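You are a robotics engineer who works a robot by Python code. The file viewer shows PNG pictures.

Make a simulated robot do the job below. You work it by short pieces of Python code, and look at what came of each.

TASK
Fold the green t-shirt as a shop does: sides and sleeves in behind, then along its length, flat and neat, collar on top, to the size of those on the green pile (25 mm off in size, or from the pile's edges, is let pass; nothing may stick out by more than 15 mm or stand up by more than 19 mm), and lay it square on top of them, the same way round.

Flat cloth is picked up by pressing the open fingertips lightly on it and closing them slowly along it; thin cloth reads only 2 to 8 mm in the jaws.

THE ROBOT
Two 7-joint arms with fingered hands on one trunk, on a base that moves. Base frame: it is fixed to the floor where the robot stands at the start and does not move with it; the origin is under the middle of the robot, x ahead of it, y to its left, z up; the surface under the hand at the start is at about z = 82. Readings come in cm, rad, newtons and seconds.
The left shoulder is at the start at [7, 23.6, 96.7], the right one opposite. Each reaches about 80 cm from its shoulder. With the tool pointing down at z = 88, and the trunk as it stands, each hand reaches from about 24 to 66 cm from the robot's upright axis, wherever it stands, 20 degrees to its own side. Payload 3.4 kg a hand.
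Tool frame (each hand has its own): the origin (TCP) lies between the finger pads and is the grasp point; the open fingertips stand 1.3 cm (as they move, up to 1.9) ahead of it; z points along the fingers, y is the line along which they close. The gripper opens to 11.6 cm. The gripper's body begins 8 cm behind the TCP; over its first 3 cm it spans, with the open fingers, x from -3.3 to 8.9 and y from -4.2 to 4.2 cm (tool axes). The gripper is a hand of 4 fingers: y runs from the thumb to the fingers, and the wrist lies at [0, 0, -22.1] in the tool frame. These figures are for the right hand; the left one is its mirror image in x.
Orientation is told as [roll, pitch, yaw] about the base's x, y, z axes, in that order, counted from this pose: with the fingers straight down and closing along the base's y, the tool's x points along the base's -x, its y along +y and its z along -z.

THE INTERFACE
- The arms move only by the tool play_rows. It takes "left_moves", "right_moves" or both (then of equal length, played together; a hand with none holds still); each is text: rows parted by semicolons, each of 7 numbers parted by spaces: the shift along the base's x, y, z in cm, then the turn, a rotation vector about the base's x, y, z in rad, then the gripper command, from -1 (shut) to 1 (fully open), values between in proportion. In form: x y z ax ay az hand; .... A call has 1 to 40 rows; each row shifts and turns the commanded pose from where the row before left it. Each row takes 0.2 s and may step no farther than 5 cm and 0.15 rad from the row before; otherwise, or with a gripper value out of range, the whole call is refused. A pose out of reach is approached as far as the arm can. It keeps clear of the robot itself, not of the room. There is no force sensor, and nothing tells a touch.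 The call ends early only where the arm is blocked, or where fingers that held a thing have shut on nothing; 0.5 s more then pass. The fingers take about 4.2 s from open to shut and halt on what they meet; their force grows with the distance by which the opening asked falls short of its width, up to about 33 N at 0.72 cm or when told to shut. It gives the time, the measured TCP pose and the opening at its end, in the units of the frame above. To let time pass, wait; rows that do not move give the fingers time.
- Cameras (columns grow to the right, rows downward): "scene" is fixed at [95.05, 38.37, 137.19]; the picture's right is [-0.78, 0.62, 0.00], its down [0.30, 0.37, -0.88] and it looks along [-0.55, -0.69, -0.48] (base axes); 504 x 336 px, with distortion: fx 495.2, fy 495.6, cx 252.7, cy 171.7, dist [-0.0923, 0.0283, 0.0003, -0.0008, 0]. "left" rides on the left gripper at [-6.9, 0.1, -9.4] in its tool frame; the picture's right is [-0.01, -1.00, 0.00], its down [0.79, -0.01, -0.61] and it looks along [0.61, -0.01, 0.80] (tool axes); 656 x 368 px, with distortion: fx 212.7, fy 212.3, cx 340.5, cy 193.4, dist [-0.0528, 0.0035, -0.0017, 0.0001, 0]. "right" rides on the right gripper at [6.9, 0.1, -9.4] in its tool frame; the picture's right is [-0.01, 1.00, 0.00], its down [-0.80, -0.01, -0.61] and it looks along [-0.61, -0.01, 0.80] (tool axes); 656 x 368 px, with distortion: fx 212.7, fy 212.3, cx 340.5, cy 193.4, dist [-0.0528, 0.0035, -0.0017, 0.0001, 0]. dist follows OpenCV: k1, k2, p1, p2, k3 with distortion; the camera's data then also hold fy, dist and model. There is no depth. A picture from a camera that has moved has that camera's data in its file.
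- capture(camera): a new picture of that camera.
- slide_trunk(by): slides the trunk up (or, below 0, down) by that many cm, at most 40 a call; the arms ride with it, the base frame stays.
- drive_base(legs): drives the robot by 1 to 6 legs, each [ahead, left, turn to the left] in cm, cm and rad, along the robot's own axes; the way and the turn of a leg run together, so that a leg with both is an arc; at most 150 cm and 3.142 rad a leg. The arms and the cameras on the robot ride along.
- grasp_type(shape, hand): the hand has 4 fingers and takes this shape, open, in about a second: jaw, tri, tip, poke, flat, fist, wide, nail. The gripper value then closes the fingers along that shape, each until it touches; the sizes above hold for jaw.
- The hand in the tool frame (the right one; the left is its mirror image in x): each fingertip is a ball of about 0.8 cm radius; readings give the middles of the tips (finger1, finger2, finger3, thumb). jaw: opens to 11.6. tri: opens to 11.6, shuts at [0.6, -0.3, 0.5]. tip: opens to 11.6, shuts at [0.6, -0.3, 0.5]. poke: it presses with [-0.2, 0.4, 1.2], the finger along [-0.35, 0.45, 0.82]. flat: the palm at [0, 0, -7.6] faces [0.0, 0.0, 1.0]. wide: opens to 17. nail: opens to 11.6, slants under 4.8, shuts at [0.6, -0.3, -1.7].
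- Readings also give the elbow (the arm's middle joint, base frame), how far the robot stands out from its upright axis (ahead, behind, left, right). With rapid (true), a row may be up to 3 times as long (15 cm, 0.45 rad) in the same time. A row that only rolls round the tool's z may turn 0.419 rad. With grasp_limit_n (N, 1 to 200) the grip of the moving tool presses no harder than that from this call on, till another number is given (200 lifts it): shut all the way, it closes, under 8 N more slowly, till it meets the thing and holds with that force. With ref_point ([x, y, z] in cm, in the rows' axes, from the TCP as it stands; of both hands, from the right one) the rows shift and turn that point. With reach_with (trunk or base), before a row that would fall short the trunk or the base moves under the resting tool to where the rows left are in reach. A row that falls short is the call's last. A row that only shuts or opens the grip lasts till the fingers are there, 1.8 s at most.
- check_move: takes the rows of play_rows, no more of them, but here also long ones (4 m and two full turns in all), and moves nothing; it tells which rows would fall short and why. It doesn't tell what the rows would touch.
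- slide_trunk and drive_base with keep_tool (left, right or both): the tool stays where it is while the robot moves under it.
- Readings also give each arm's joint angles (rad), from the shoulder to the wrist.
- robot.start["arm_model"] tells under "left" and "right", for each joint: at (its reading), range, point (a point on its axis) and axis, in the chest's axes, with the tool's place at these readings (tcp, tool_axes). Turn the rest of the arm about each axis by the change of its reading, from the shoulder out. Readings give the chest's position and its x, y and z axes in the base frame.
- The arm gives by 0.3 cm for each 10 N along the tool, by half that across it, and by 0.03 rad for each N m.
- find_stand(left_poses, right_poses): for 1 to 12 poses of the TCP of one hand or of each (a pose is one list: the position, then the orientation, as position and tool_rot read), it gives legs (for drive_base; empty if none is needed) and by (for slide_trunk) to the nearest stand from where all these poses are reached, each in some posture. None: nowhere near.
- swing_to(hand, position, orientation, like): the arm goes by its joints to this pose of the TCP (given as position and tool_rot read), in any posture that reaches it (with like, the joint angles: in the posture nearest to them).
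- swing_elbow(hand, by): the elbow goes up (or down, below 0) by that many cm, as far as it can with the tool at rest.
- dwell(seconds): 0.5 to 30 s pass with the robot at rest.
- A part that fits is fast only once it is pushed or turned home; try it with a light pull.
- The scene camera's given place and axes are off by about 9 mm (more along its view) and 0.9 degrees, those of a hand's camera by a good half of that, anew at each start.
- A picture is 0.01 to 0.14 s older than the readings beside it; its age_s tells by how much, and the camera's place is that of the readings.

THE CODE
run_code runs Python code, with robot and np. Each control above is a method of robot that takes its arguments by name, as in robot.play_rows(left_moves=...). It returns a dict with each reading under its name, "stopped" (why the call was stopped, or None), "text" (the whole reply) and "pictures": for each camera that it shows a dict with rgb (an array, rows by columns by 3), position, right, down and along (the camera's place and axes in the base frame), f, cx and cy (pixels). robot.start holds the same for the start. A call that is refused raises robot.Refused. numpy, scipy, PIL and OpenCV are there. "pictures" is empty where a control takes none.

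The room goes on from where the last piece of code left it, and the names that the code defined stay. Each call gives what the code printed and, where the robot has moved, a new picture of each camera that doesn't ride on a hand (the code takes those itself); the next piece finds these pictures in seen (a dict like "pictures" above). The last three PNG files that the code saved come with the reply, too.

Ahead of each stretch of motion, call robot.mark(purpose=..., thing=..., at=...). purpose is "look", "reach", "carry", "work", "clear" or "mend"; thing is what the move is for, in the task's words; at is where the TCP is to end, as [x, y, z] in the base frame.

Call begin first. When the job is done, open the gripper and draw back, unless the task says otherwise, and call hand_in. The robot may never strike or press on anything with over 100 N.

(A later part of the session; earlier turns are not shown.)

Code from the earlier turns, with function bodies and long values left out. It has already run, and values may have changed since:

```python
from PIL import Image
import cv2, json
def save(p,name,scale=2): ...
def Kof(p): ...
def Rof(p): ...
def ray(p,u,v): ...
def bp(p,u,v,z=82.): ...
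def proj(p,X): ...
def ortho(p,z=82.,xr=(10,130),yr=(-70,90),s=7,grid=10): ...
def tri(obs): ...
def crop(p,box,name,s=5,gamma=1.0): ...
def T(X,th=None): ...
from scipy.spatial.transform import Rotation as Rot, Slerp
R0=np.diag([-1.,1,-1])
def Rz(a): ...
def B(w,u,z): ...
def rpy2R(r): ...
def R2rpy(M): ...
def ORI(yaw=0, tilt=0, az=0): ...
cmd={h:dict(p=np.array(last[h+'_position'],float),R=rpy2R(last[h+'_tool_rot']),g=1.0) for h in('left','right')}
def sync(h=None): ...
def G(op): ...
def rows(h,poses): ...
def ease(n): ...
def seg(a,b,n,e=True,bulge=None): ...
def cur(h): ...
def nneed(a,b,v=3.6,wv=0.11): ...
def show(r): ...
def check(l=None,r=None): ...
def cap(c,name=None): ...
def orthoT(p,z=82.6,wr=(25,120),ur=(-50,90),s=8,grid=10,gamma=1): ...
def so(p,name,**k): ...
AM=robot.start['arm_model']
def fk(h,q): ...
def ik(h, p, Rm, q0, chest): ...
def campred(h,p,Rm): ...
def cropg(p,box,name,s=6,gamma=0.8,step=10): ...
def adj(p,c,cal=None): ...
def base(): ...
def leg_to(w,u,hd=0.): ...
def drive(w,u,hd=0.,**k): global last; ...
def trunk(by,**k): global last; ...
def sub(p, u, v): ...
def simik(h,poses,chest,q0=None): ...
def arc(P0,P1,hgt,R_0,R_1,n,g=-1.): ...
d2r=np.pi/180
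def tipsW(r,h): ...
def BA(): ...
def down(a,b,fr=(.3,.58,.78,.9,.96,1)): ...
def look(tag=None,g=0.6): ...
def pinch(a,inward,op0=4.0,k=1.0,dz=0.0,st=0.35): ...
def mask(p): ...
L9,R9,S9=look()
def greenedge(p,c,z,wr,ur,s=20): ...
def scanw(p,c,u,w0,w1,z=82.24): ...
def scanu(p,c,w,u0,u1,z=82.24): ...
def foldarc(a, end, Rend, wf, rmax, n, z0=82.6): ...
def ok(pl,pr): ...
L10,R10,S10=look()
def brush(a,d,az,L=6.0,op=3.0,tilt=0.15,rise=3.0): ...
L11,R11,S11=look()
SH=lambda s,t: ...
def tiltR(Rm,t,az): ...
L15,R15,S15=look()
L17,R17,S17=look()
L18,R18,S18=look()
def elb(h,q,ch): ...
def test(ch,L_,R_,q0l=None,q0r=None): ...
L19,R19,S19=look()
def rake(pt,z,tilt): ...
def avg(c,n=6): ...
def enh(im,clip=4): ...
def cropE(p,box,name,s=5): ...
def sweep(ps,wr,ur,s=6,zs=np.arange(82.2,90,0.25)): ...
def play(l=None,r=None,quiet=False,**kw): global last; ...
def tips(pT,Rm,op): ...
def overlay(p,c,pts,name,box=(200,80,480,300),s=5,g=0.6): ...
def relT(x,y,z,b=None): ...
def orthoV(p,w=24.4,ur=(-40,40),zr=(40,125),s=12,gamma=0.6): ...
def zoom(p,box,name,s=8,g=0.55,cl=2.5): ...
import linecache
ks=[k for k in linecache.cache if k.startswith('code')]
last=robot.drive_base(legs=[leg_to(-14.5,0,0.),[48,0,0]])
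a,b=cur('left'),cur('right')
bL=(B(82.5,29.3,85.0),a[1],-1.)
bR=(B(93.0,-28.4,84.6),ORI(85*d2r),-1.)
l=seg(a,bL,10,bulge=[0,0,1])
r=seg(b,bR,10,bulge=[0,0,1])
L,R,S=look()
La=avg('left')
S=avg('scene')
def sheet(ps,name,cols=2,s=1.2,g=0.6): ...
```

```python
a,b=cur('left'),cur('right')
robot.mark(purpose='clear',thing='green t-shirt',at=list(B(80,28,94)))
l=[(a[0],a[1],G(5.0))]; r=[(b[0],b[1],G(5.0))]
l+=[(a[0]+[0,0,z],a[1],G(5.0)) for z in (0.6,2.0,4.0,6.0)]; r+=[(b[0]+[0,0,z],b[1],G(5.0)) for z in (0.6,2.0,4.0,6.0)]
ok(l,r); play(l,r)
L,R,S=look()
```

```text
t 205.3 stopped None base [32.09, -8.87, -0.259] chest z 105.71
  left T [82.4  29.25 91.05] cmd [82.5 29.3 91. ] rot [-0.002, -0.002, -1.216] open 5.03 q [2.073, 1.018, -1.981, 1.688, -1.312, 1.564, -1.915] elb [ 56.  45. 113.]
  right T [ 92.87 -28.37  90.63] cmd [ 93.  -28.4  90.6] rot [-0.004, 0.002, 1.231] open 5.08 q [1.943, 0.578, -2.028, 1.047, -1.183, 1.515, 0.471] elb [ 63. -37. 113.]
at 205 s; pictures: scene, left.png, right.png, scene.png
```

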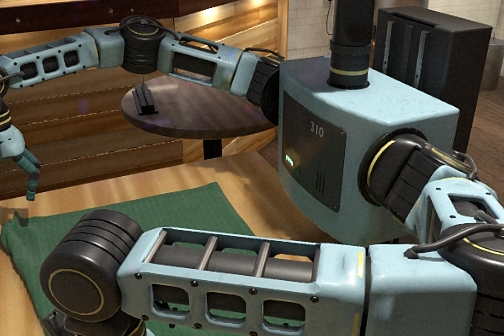

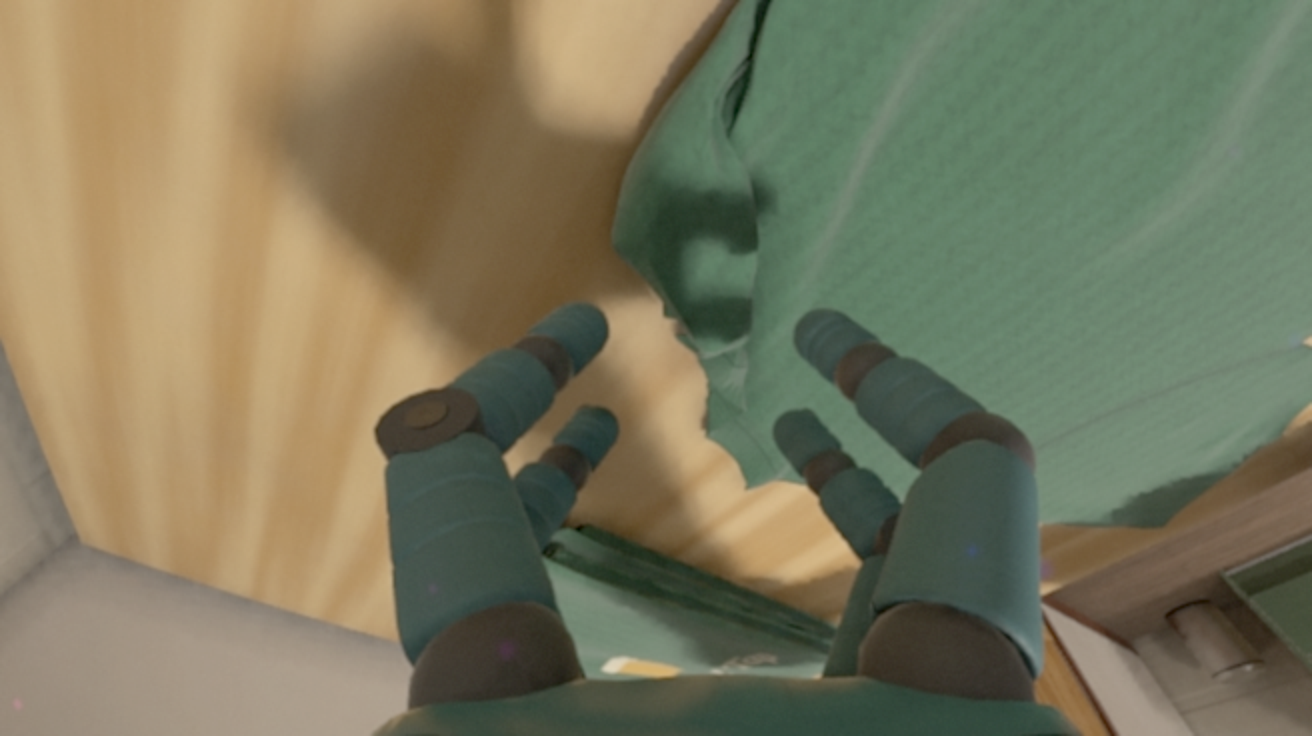

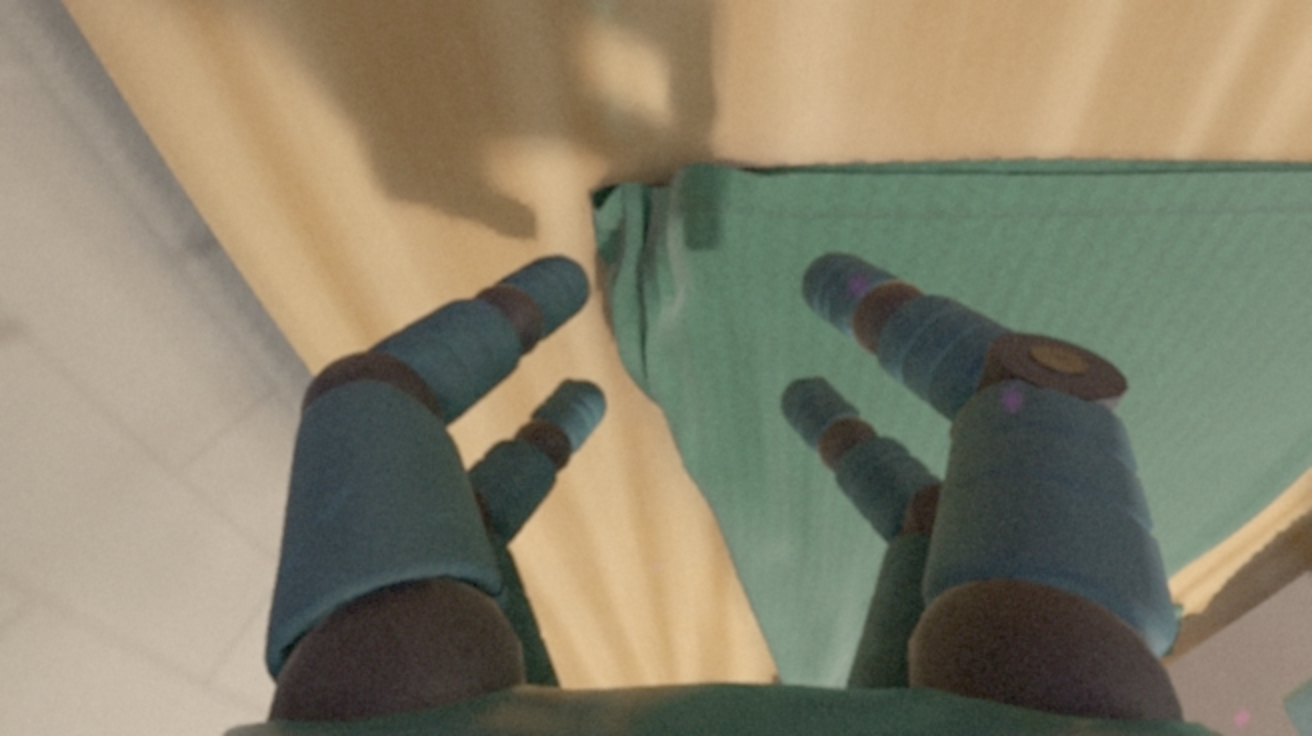

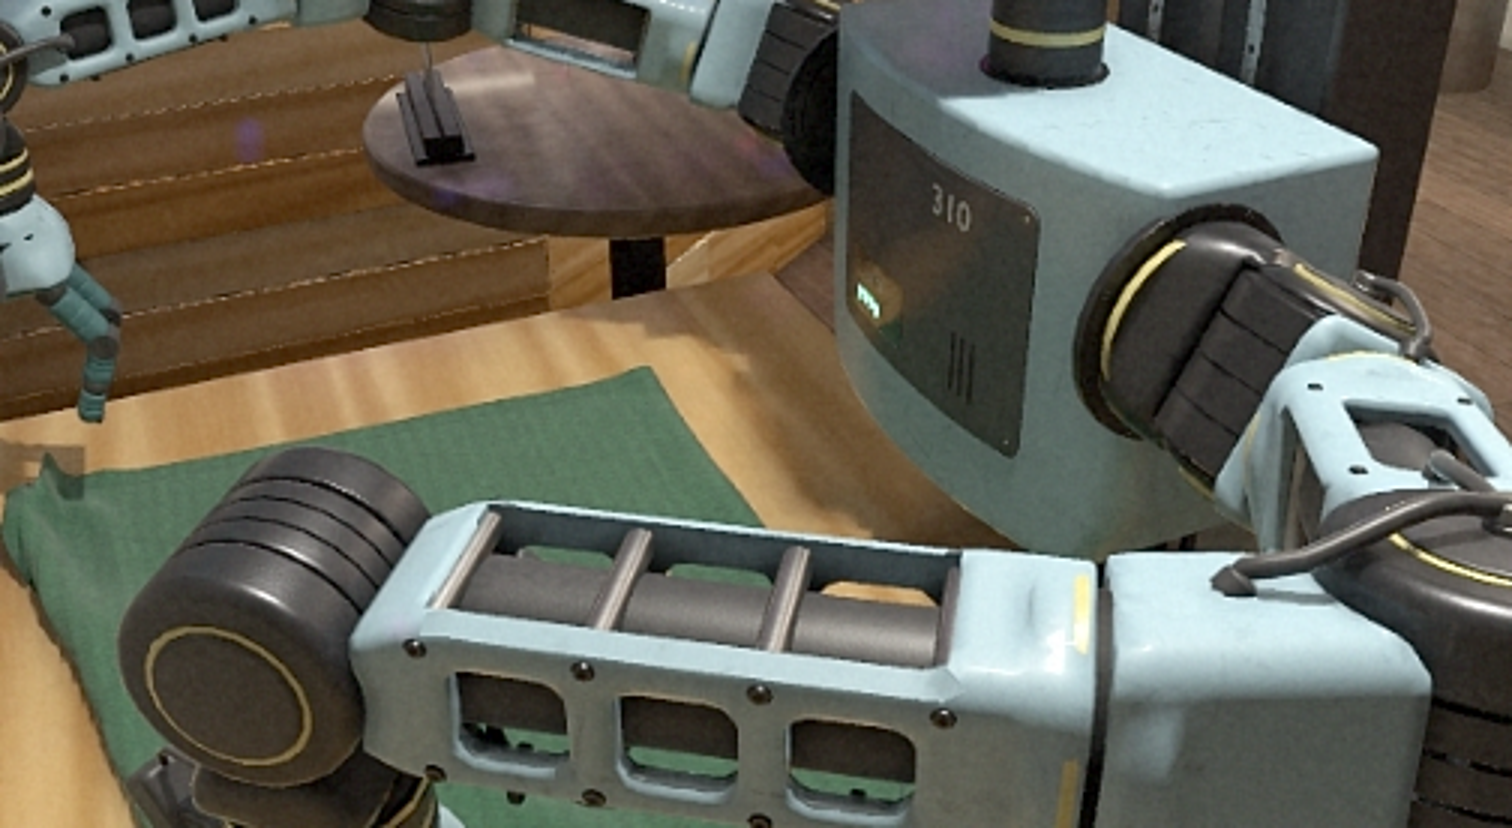

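```python
a,b=cur('left'),cur('right'); hd=base()[2]
robot.mark(purpose='reach',thing='near sleeve and hem corner of the green t-shirt',at=list(B(44,19,91)))
bL=(B(*relT(40,22,92)),ORI(hd+121*d2r),G(4.2)); bR=(B(*relT(50.8,-23.3,91)),ORI(hd+90*d2r),G(4.4))
l=seg(a,bL,22,e=False,bulge=[0,0,2]); r=seg(b,bR,22)
print(Rot.from_matrix(bL[1]@a[1].T).as_rotvec())
ok(l,r); play(l,r)
drive(4,-3,0.)
L,R,S=look()
```

```text
[0.00437269 0.00144384 3.06784502]
t 210.3 stopped None base [32.09, -8.87, -0.259] chest z 105.73
  left T [73.4  21.   92.04] cmd [73.44 21.13 92.  ] rot [0.0, 0.0, 1.852] open 4.23 q [2.365, 0.991, -2.171, 2.103, -1.175, 1.454, 1.501] elb [ 54.  44. 117.]
  right T [ 83.81 -24.25  91.  ] cmd [ 83.92 -24.24  91.  ] rot [-0.005, -0.002, 1.309] open 4.45 q [2.115, 0.794, -2.068, 1.628, -1.206, 1.459, 0.724] elb [ 59. -42. 115.]
t 212.7 stopped None base [2.92, -3.68, -0.261] chest z 105.73
  left T [43.87 18.72 92.11] cmd [43.87 18.72 92.11] rot [-0.002, 0.002, 1.85] open 4.23 q [2.365, 0.991, -2.171, 2.103, -1.175, 1.454, 1.499] elb [ 24.  42. 117.]
  right T [ 54.24 -26.51  91.04] cmd [ 54.24 -26.51  91.04] rot [-0.002, -0.002, 1.309] open 4.45 q [2.115, 0.792, -2.068, 1.627, -1.203, 1.461, 0.724] elb [ 29. -44. 115.]
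base T [ 3.745 -2.836 -0.009]
at 213 s; pictures: scene, left.png, right.png, scene.png
```

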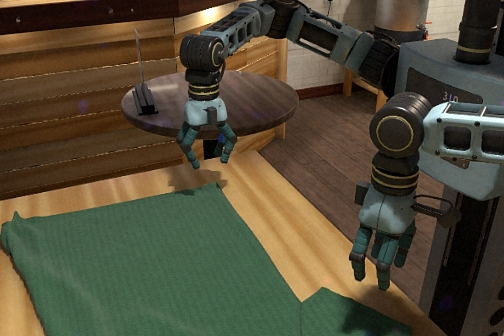

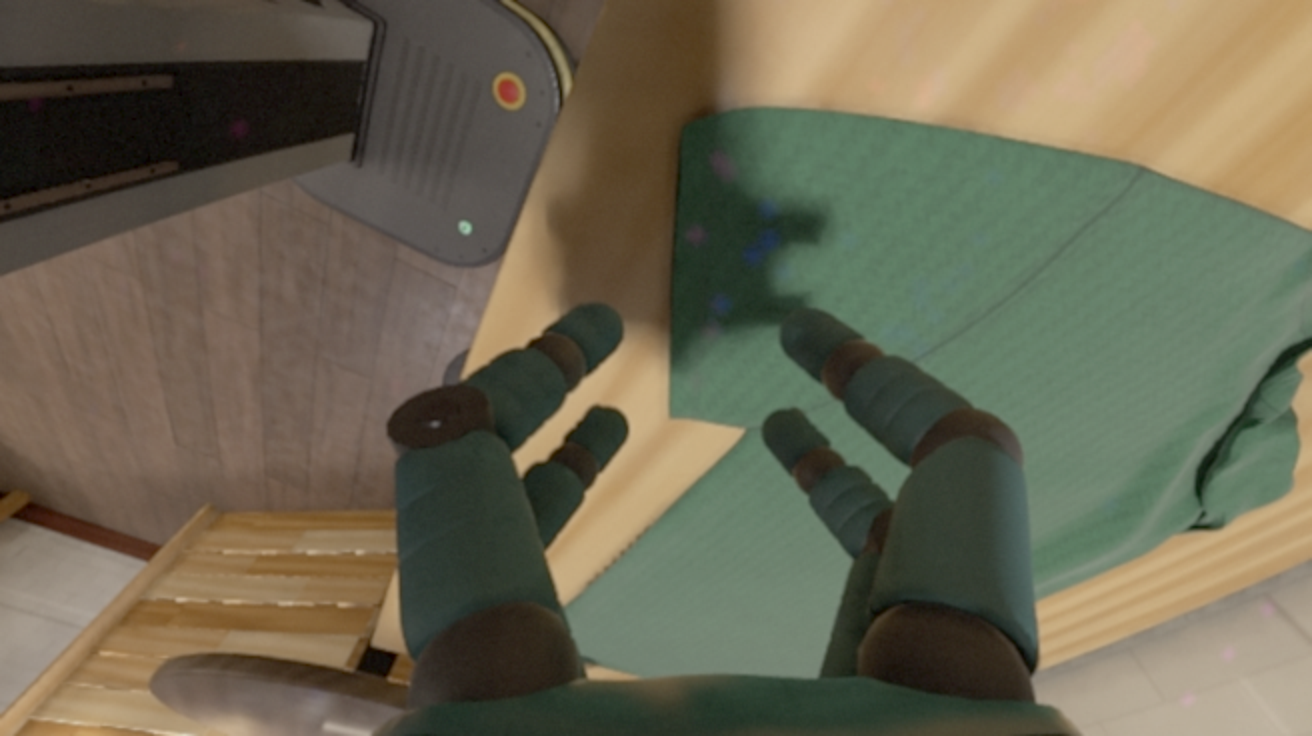

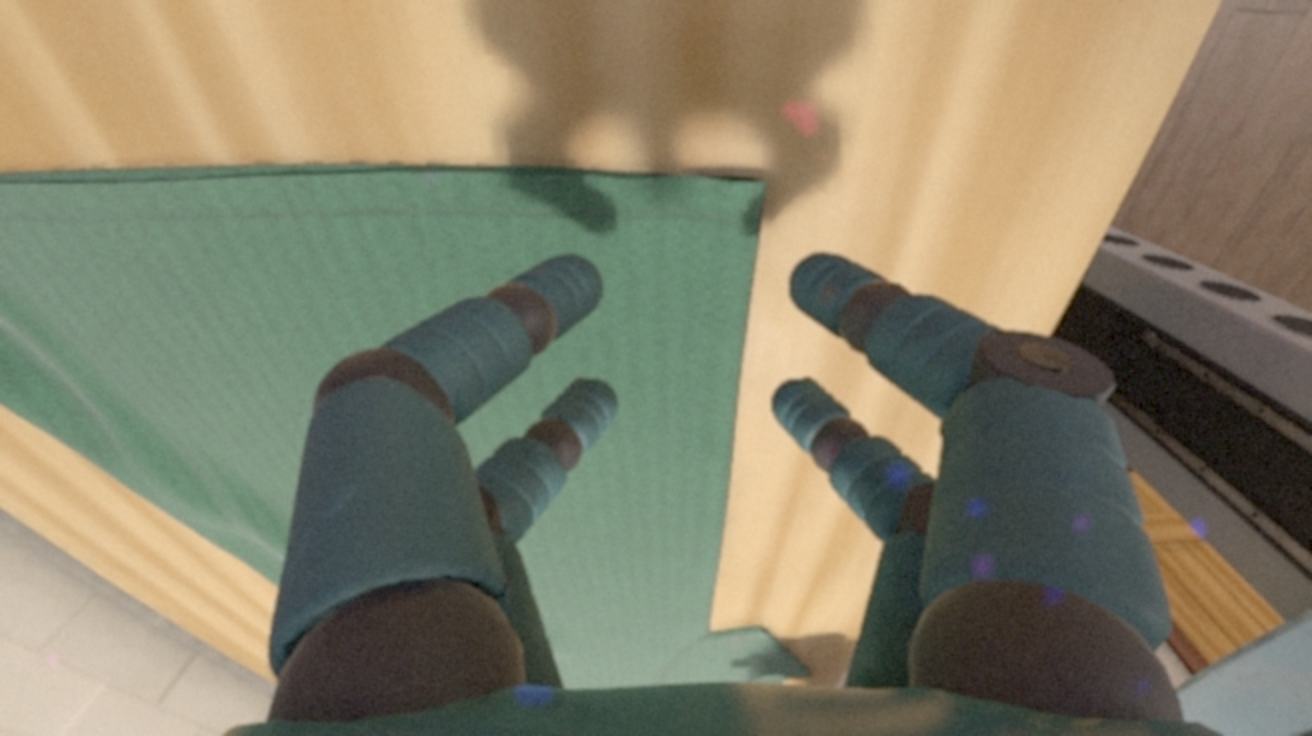

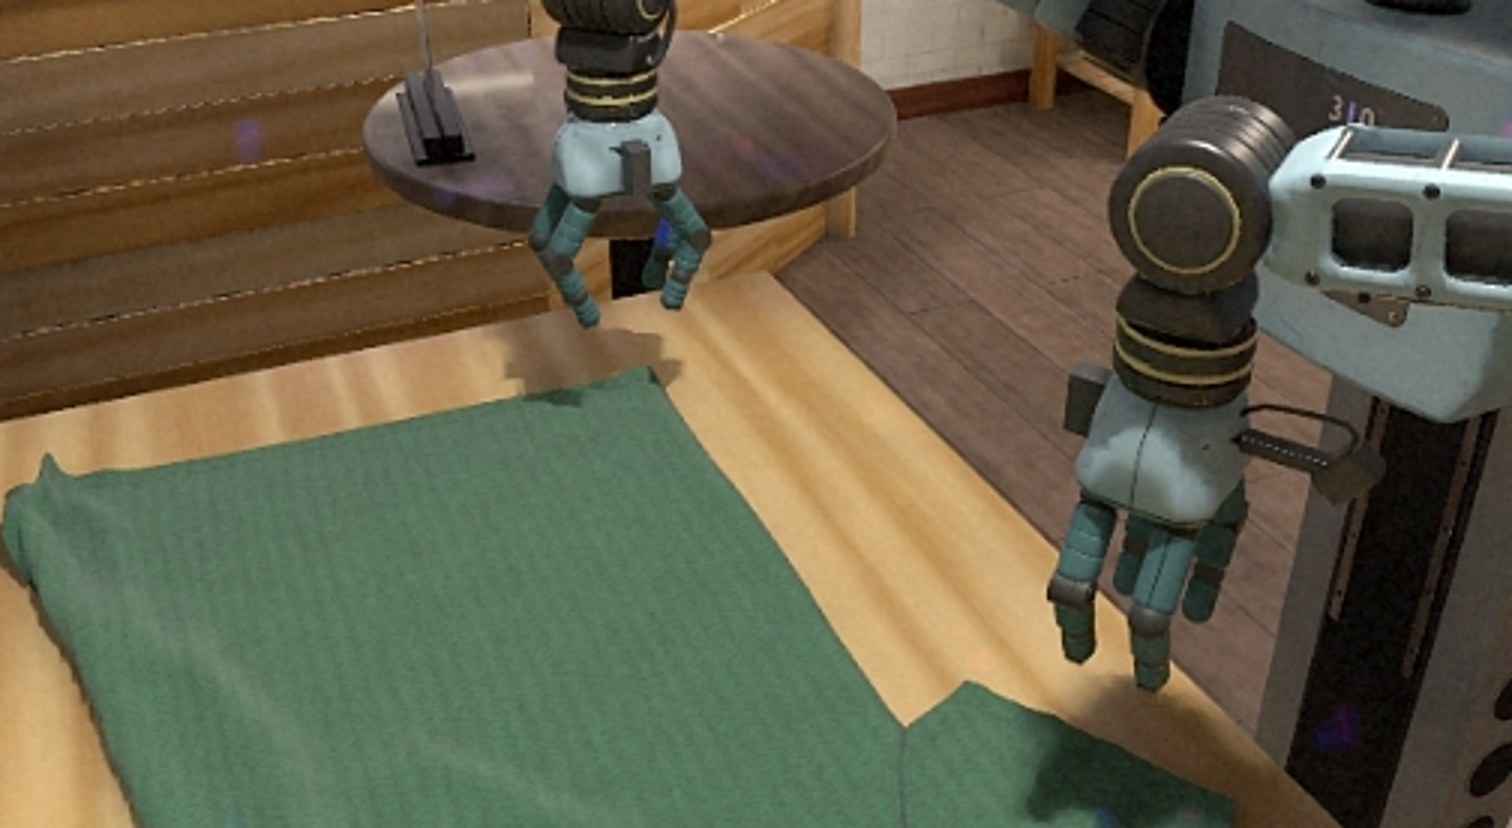

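```python
La=adj(avg('left'),'left'); Ra=adj(avg('right'),'right')
for n,px in [('cuff low',(669/2,417/2)),('tip',(683/2,127/2)),('cuffmid',(672/2,270/2)),('armpit',(746/2,429/2)),('shoulder',(1141/2,167/2))]: print(n,T(bp(La,px[0]-.5,px[1]-.5,82.24)).round(2))
for n,px in [('hem',(763/2,182/2)),('side',(757/2,245/2)),('side',(742/2,355/2)),('side',(728/2,490/2)),('armpit',(709/2,630/2)),('hem2',(500/2,168/2))]: print(n,T(bp(Ra,px[0]-.5,px[1]-.5,82.24)).round(2))
so(La,'a.png',z=82.24,wr=(34,60),ur=(5,35),s=30,grid=2,gamma=0.55); so(Ra,'b.png',z=82.24,wr=(46,66),ur=(-35,-15),s=40,grid=2,gamma=0.55)
def rpy(Rm): return Rot.from_matrix(Rm@R0.T).as_euler('xyz').round(3).tolist()
print(rpy(cur('left')[1]),last['left_tool_rot'])
for z in (150,165,175,185):
    o=robot.find_stand(left_poses=[list(B(50,18,z))+rpy(ORI(90*d2r))],right_poses=[list(B(50,-26,z-10))+rpy(ORI(90*d2r))]); print(z,o['text'][:300])
print(robot.start['text'][:1500])
```

```text
cuff low [47.65  9.9  82.24]
tip [40.29 23.53 82.24]
cuffmid [42.99 18.11 82.24]
armpit [52.27 11.6  82.24]
shoulder [57.84 33.18 82.24]
hem [ 51.41 -29.06  82.24]
side [ 51.44 -26.55  82.24]
side [ 51.72 -20.98  82.24]
side [ 51.91 -10.43  82.24]
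armpit [52.68 11.11 82.24]
hem2 [ 61.63 -29.8   82.24]
[-0.002, 0.002, 1.85] [-0.002, 0.002, 1.85]
150 legs: [[15.0, 0.0, 0.0]]
by: 30.0
165 legs: None
by: None
175 legs: None
by: None
185 legs: None
by: None
time: 0.0
left_position: [51.85, 10.9, 104.24]
left_tool_rot: [0.0, 0.0, -0.003]
left_opening: 11.59
left_shape: jaw
left_fingertips: [[-1.9, 6.59, 0.48], [1.94, 6.56, 0.52], [1.93, -6.56, 0.51], [-1.94, -6.61, 0.48]]
left_joint angles: [2.445, 0.108, -2.265, 0.838, -0.6, 1.824, -1.037]
left_elbow: [26.0, 24.4, 116.6]
right_position: [36.77, -30.02, 112.53]
right_tool_rot: [0.002, 0.0, 0.0]
right_opening: 11.59
right_shape: jaw
right_fingertips: [[1.89, 6.65, 0.5], [-1.85, 6.61, 0.5], [-1.87, -6.64, 0.44], [1.93, -6.64, 0.48]]
right_joint angles: [-0.058, 2.559, 0.546, 1.356, -0.579, 1.991, 1.915]
right_elbow: [10.8, -37.4, 120.2]
trunk travel left (down, up): [-47.4, 46.6]
robot x, y, heading: [0.11, 0.04, 0.005]
stands out: [61.0, 26.0, 32.0, 45.0]
chest position: [0.23, -0.07, 96.69]
chest axes: [[1.0, 0.0, -0.0023], [0.0, 1.0, 0.0008], [0.0023, -0.0008, 1.0]]
at 213 s; pictures: scene, a.png, b.png
```

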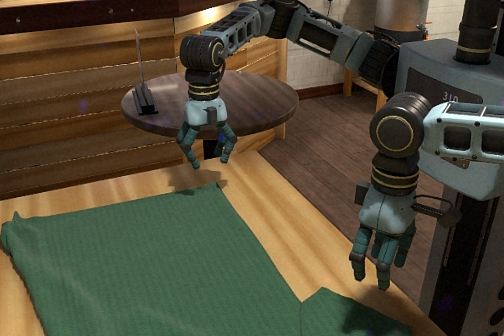

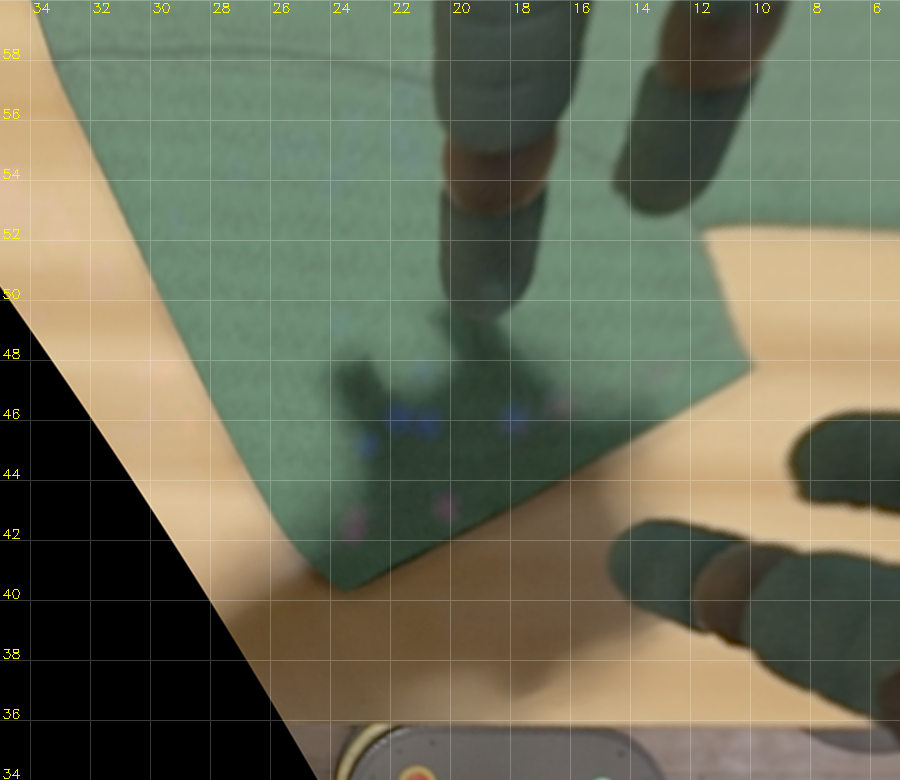

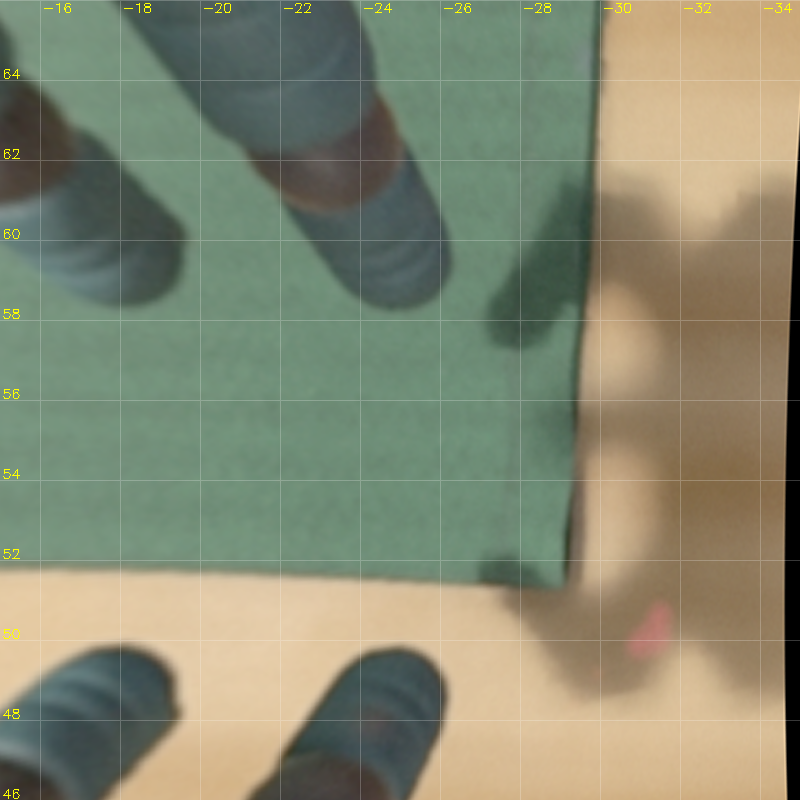

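```python
cn=np.array([0.880,0.475]); GL=np.array([42.63,18.78])+2.95*cn; GR=np.array([55.05,-25.8])
gl=(B(*GL,83.3),ORI(118.4*d2r),G(4.0)); gr=(B(*GR,83.3),ORI(88*d2r),G(4.6))
robot.mark(purpose='reach',thing='near sleeve and hem corner of the green t-shirt',at=gl[0].round(1).tolist())
pl,pr=down(cur('left'),gl),down(cur('right'),gr); ok(pl,pr); play(pl,pr)
L,R,S=look()
zoom(avg('left'),(260,90,440,250),'left.png',6,cl=0); zoom(avg('right'),(260,80,440,240),'right.png',6,cl=0)
```

```text
t 214.2 stopped None base [2.9, -3.68, -0.261] chest z 105.77
  left T [45.23 20.2  83.58] cmd [45.23 20.18 83.3 ] rot [0.0, 0.0, 1.817] open 4.0 q [2.093, 1.04, -2.155, 2.093, -1.408, 1.337, 1.461] elb [ 26.  43. 112.]
  right T [ 55.08 -25.79  83.5 ] cmd [ 55.05 -25.8   83.3 ] rot [0.0, -0.002, 1.288] open 4.64 q [1.969, 0.752, -2.11, 1.613, -1.285, 1.307, 0.768] elb [ 31. -44. 113.]
at 214 s; pictures: scene, scene.png, left.png, right.png
```

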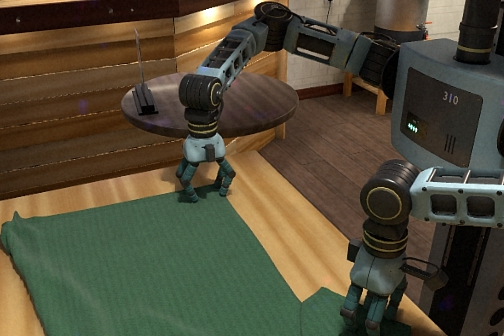

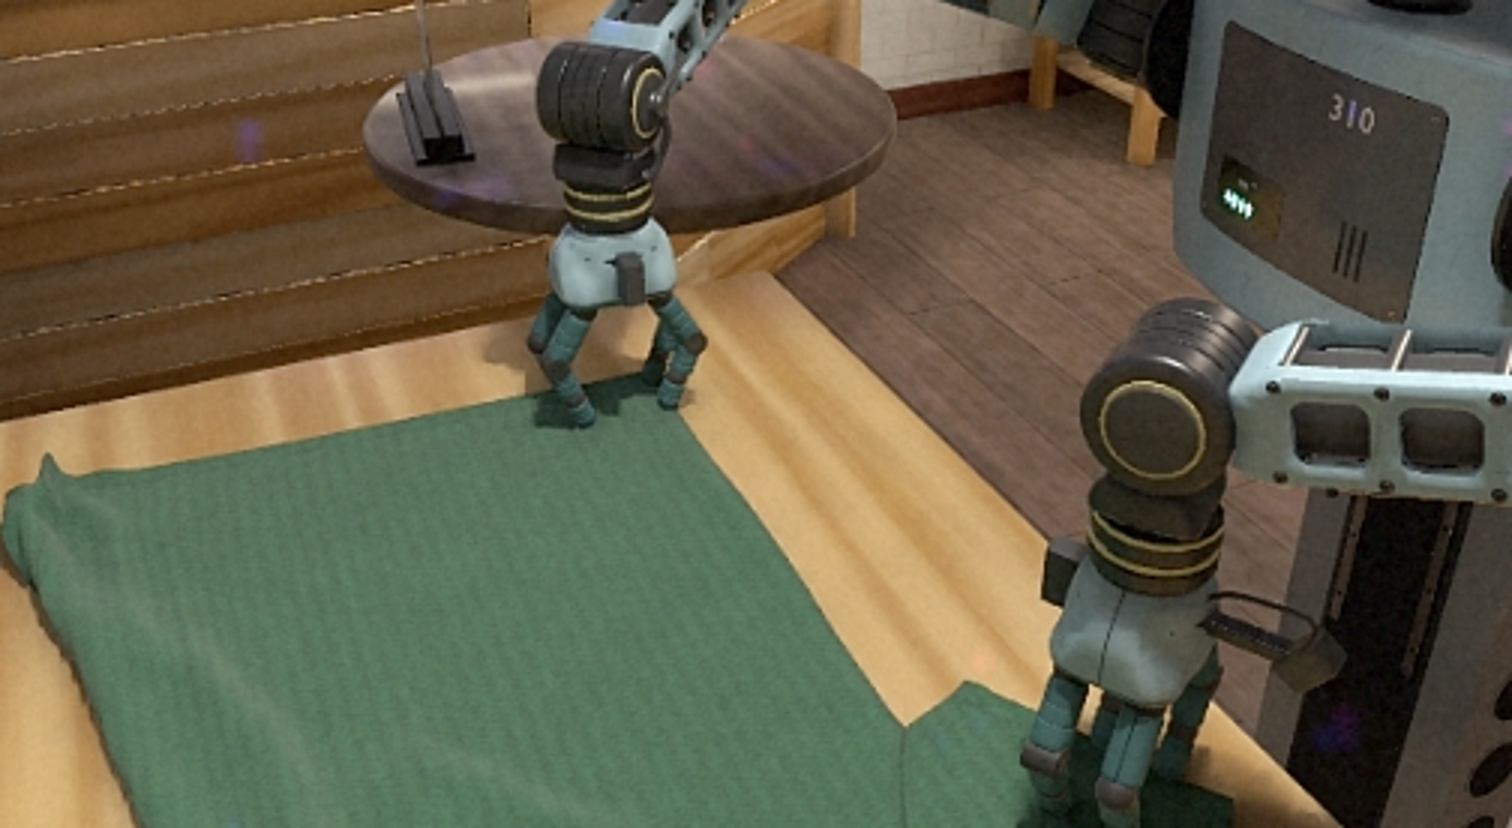

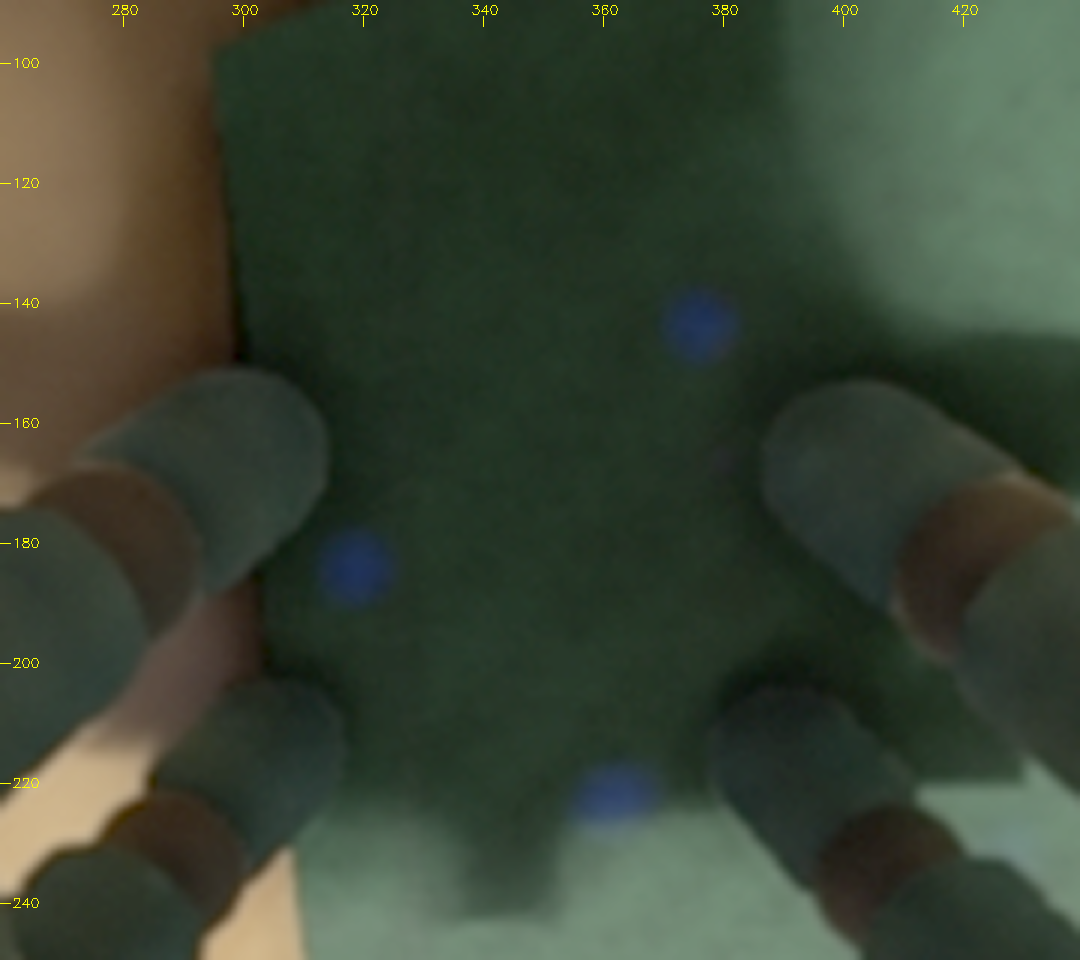

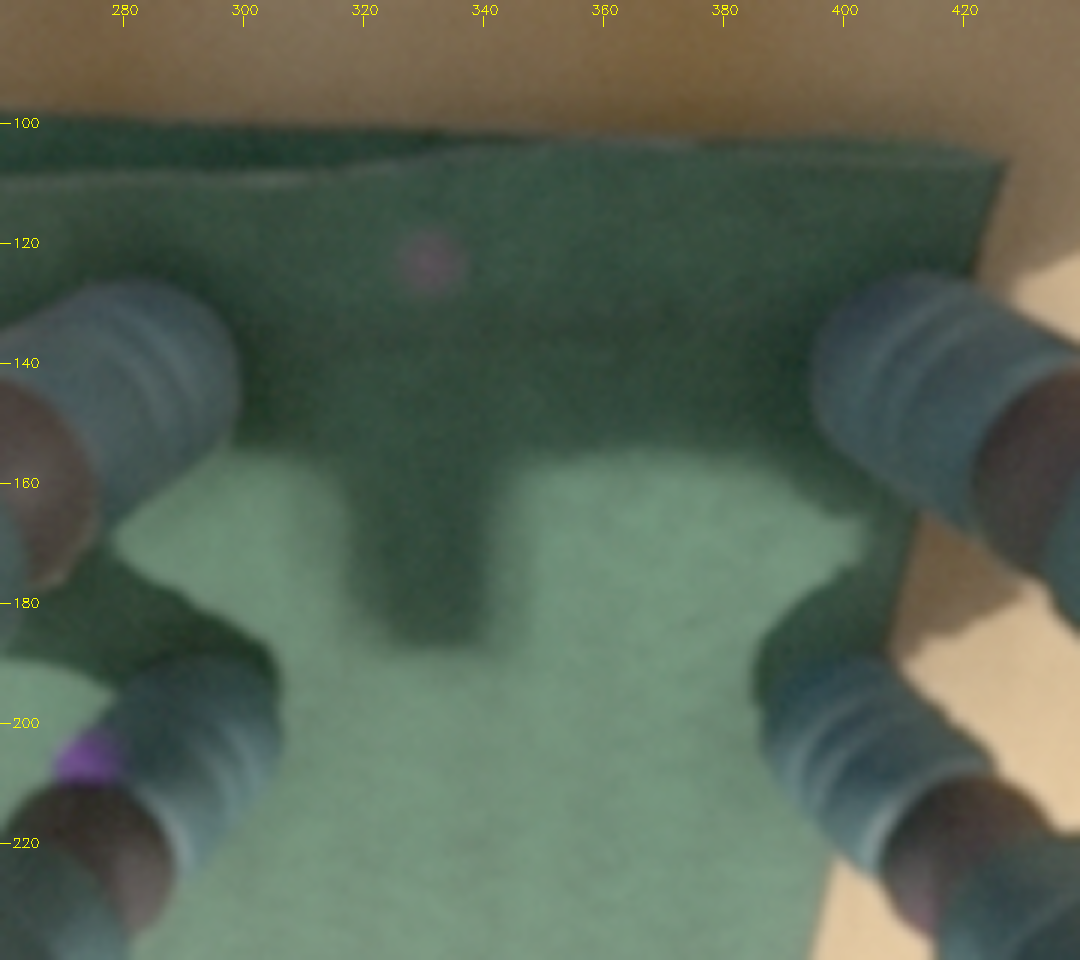

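```python
robot.mark(purpose='work',thing='pinch the near side of the green t-shirt',at=(cmd['left']['p']+B(*(cn*1.6),0)).round(1).tolist())
pl=pinch(cur('left'),cn,4.0,0.8,-0.03,0.3); pr=pinch(cur('right'),[1,-0.03],4.6,0.5,-0.05,0.35)
n=max(len(pl),len(pr)); pl+=[pl[-1]]*(n-len(pl)); pr+=[pr[-1]]*(n-len(pr))
play(pl,pr); print(last['left_fingertips'],last['right_fingertips'])
zoom(avg('left'),(230,60,470,280),'left.png',5,g=0.5,cl=0); zoom(avg('right'),(230,60,470,280),'right.png',5,g=0.5,cl=0)
```

```text
t 216.8 stopped None base [2.9, -3.68, -0.261] chest z 105.74
  left T [46.52 20.84 83.36] cmd [46.53 20.88 83.27] rot [0.005, -0.002, 1.819] open 1.46 q [2.075, 1.028, -2.152, 2.033, -1.4, 1.337, 1.417] elb [ 26.  43. 112.]
  right T [ 56.11 -25.78  83.27] cmd [ 56.12 -25.83  83.25] rot [0.005, 0.0, 1.286] open 1.73 q [1.948, 0.724, -2.103, 1.555, -1.274, 1.312, 0.742] elb [ 32. -43. 112.]
[[-1.95, 0.72, 0.07], [1.94, 0.84, 0.12], [1.83, -0.8, 0.28], [-1.94, -0.98, 0.25]] [[1.95, 0.58, 0.07], [-1.9, 0.81, 0.17], [-1.85, -0.94, 0.06], [1.87, -1.06, 0.07]]
at 217 s; pictures: scene, left.png, right.png
```

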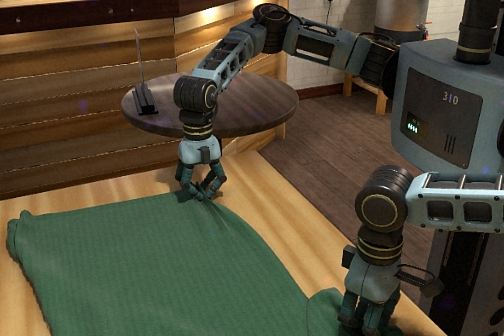

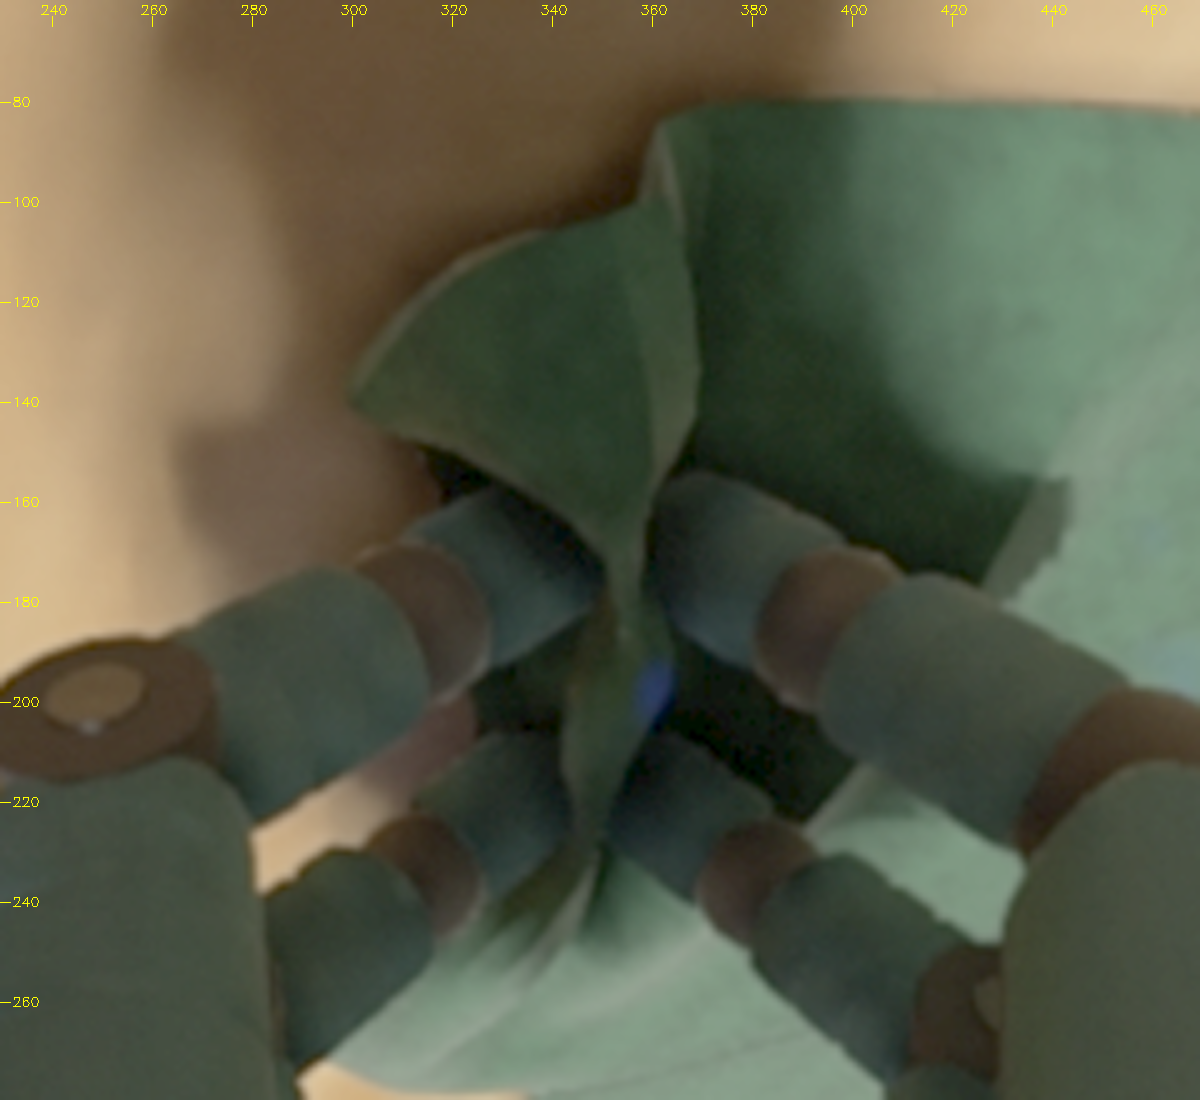

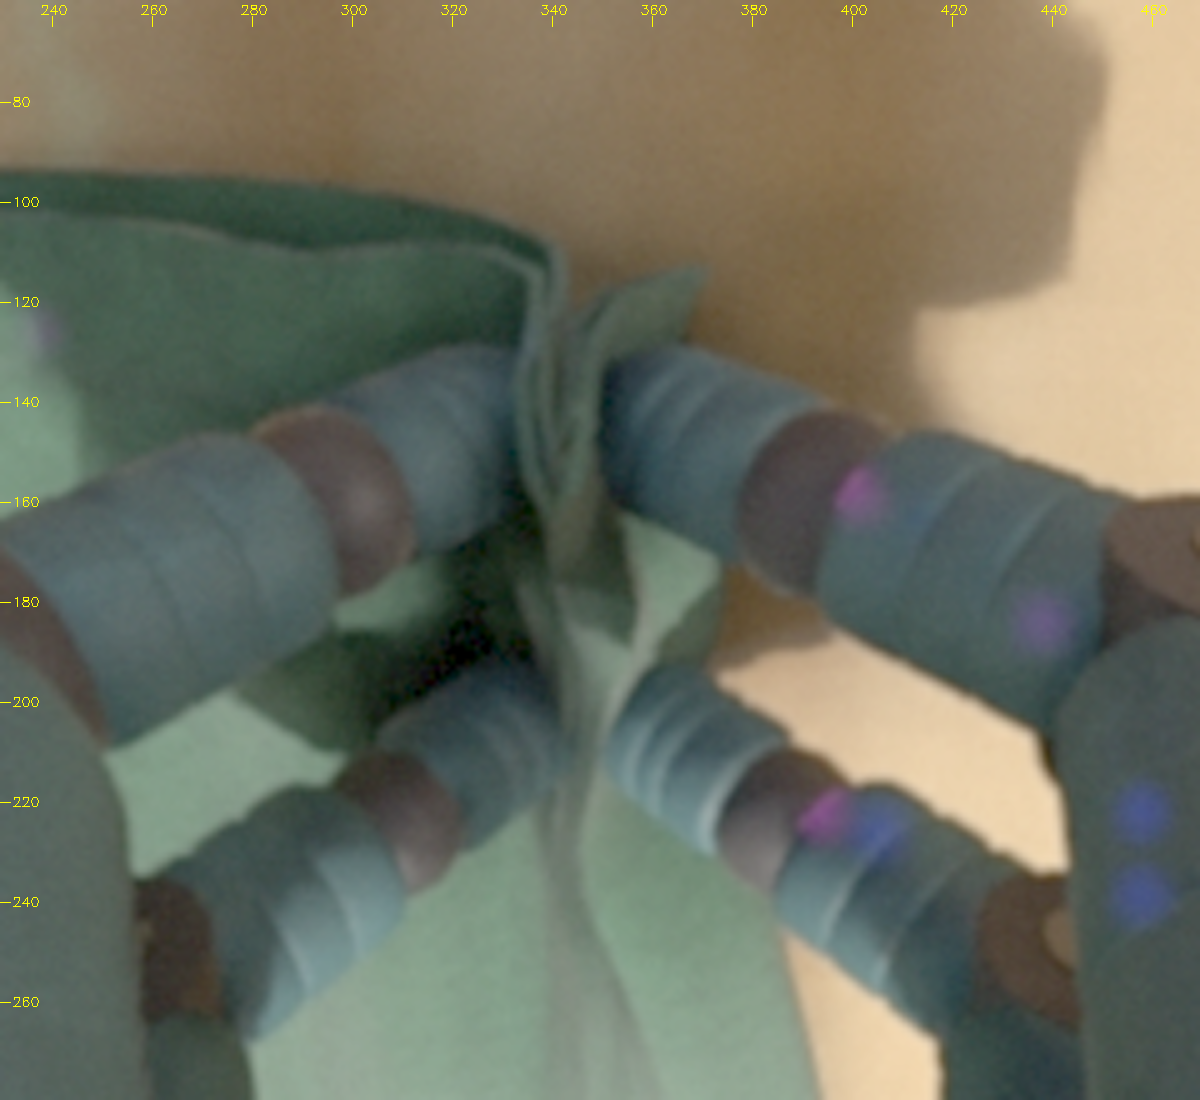

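```python
def OL(tf,roll=0.3,yaw=92): return tiltR(tiltR(ORI(yaw*d2r),roll,np.pi/2),tf*d2r,0)
def OR_(tf): return tiltR(ORI(90*d2r),tf*d2r,0)
ql=last['left_joint angles']; qr=last['right_joint angles']
Lp=[((101,21,152.5),OL(55)),((90,21,142.5),OL(38)),((79,21,132.5),OL(22)),((68,21,122),OL(10)),((57,21,112),OL(0)),((46,21,101),OL(0)),((42,21,97),OL(0))]
Rp=[((p[0],-26.2,max(p[2]-11.5,87)),OR_(t)) for (p,_),t in zip(Lp,(45,32,20,10,0,0,0))]
for z in (136,142): test((26,-3,z,0.),Lp,Rp,ql,qr)
print(AM['left']['range'])
```

```text
stand (26, -3, 136, 0.0)
   left (101, 21, 152.5) err 0.6 [ 2.13 -0.01 -2.09  0.2  -1.46  1.16  0.39] elb [ 57.  18. 149.]
   left (90, 21, 142.5) err 0.0 [ 2.42  0.42 -2.19  1.24 -1.44  1.33  0.79] elb [ 51.  30. 154.]
   left (79, 21, 132.5) err 0.0 [ 2.5   0.62 -2.26  1.72 -1.35  1.43  0.96] elb [ 48.  35. 154.]
   left (68, 21, 122) err 0.0 [ 2.5   0.75 -2.36  2.14 -1.34  1.4   1.16] elb [ 47.  38. 152.]
   left (57, 21, 112) err 0.0 [ 2.38  0.79 -2.49  2.45 -1.47  1.29  1.41] elb [ 49.  39. 149.]
   left (46, 21, 101) err 3.9 [ 0.77  1.01 -1.55  2.46 -2.32  1.84  1.53] elb [ 45.  42. 124.]
   left (42, 21, 97) err 3.3 [ 0.04  0.96 -1.12  2.46 -2.8   1.9   1.32] elb [ 35.  42. 118.]
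   right (101, -26.2, 141.0) err 0.0 [ 2.07  0.31 -1.97  0.66 -1.34  1.06  0.34] elb [ 57. -32. 148.]
   right (90, -26.2, 131.0) err 0.0 [ 2.21  0.67 -2.1   1.42 -1.42  1.11  0.7 ] elb [ 52. -42. 149.]
   right (79, -26.2, 121.0) err 0.0 [ 2.24  0.88 -2.21  1.86 -1.47  1.14  0.9 ] elb [ 49. -46. 147.]
   right (68, -26.2, 110.5) err 0.0 [ 2.17  1.03 -2.36  2.19 -1.64  1.1   1.09] elb [ 47. -49. 143.]
   right (57, -26.2, 100.5) err 0.0 [ 1.95  1.07 -2.52  2.35 -1.89  1.02  1.28] elb [ 47. -50. 139.]
   right (46, -26.2, 89.5) err 0.0 [ 1.38  1.07 -2.52  2.35 -2.57  0.96  1.67] elb [ 47. -50. 131.]
   right (42, -26.2, 87) err 0.0 [ 1.21  1.04 -2.52  2.32 -2.77  0.97  1.79] elb [ 46. -49. 129.]
stand (26, -3, 142, 0.0)
   left (101, 21, 152.5) err 0.0 [ 2.18  0.21 -2.11  0.72 -1.63  1.08  0.71] elb [ 56.  24. 156.]
   left (90, 21, 142.5) err 0.0 [ 2.34  0.5  -2.18  1.4  -1.57  1.27  0.93] elb [ 52.  32. 158.]
   left (79, 21, 132.5) err 0.0 [ 2.38  0.66 -2.25  1.82 -1.49  1.36  1.07] elb [ 50.  36. 157.]
   left (68, 21, 122) err 0.0 [ 2.33  0.76 -2.37  2.17 -1.52  1.33  1.27] elb [ 50.  38. 155.]
   left (57, 21, 112) err 0.0 [ 2.14  0.76 -2.5   2.39 -1.69  1.24  1.52] elb [ 52.  38. 151.]
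   left (46, 21, 101) err 0.1 [ 1.54  0.77 -2.52  2.46 -2.31  1.33  1.93] elb [ 53.  39. 139.]
   left (42, 21, 97) err 0.0 [ 1.3   0.75 -2.52  2.4  -2.51  1.37  2.03] elb [ 53.  38. 134.]
   right (101, -26.2, 141.0) err 0.0 [ 2.03  0.42 -2.01  0.89 -1.44  0.94  0.49] elb [ 57. -35. 153.]
   right (90, -26.2, 131.0) err 0.0 [ 2.13  0.7  -2.13  1.5  -1.53  1.01  0.79] elb [ 53. -42. 153.]
   right (79, -26.2, 121.0) err 0.0 [ 2.12  0.87 -2.25  1.88 -1.6   1.03  0.97] elb [ 50. -46. 151.]
   right (68, -26.2, 110.5) err 0.0 [ 2.    0.97 -2.4   2.14 -1.79  0.98  1.17] elb [ 49. -48. 147.]
   right (57, -26.2, 100.5) err 0.0 [ 1.74  0.96 -2.51  2.21 -2.03  0.89  1.37] elb [ 50. -48. 143.]
   right (46, -26.2, 89.5) err 0.0 [ 1.21  0.91 -2.48  2.13 -2.65  0.85  1.77] elb [ 49. -47. 134.]
   right (42, -26.2, 87) err 0.0 [ 0.95  0.96 -2.35  2.08 -2.81  0.89  1.79] elb [ 46. -48. 130.]
[[-1.15192, 2.96706], [-0.40143, 2.56563], [-2.56563, 2.56563], [0.03491, 2.51327], [-2.86234, 2.86234], [-2.00713, 2.00713], [-3.00197, 3.00197]]
at 217 s; pictures: none, as the robot has not moved
```

```python
robot.mark(purpose='mend',thing='lift the green t-shirt to free its far sleeve',at=list(B(84,21,152)))
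a,b=cur('left'),cur('right')
bL=(B(60,21,116),OL(25),-1.); bR=(B(60,-26.2,104.5),OR_(20),-1.)
l=seg(a,bL,16,bulge=B(-3,0,2)); r=seg(b,bR,16,bulge=B(-1,0,0))
print([np.linalg.norm(x[0]-y[0]).round(1) for x,y in zip(l,r)])
ok(l,r); play(l,r)
L,R,S=look()
```

```text
[np.float64(47.7), np.float64(47.7), np.float64(47.8), np.float64(47.8), np.float64(47.9), np.float64(47.9), np.float64(48.0), np.float64(48.1), np.float64(48.2), np.float64(48.2), np.float64(48.3), np.float64(48.4), np.float64(48.4), np.float64(48.5), np.float64(48.5), np.float64(48.6)]
t 221.1 stopped None base [2.9, -3.68, -0.261] chest z 105.82
  left T [ 60.17  21.04 115.97] cmd [ 60.  21. 116.] rot [-0.463, -0.256, 1.482] open 1.43 q [2.414, 0.524, -1.902, 1.274, -1.44, 1.754, 0.709] elb [ 28.  32. 124.]
  right T [ 60.02 -26.14 104.49] cmd [ 60.  -26.2 104.5] rot [-0.342, 0.002, 1.319] open 1.72 q [2.297, 0.747, -1.967, 1.518, -1.286, 1.459, 0.693] elb [ 28. -43. 120.]
at 223 s; pictures: scene, left.png, right.png, scene.png
```

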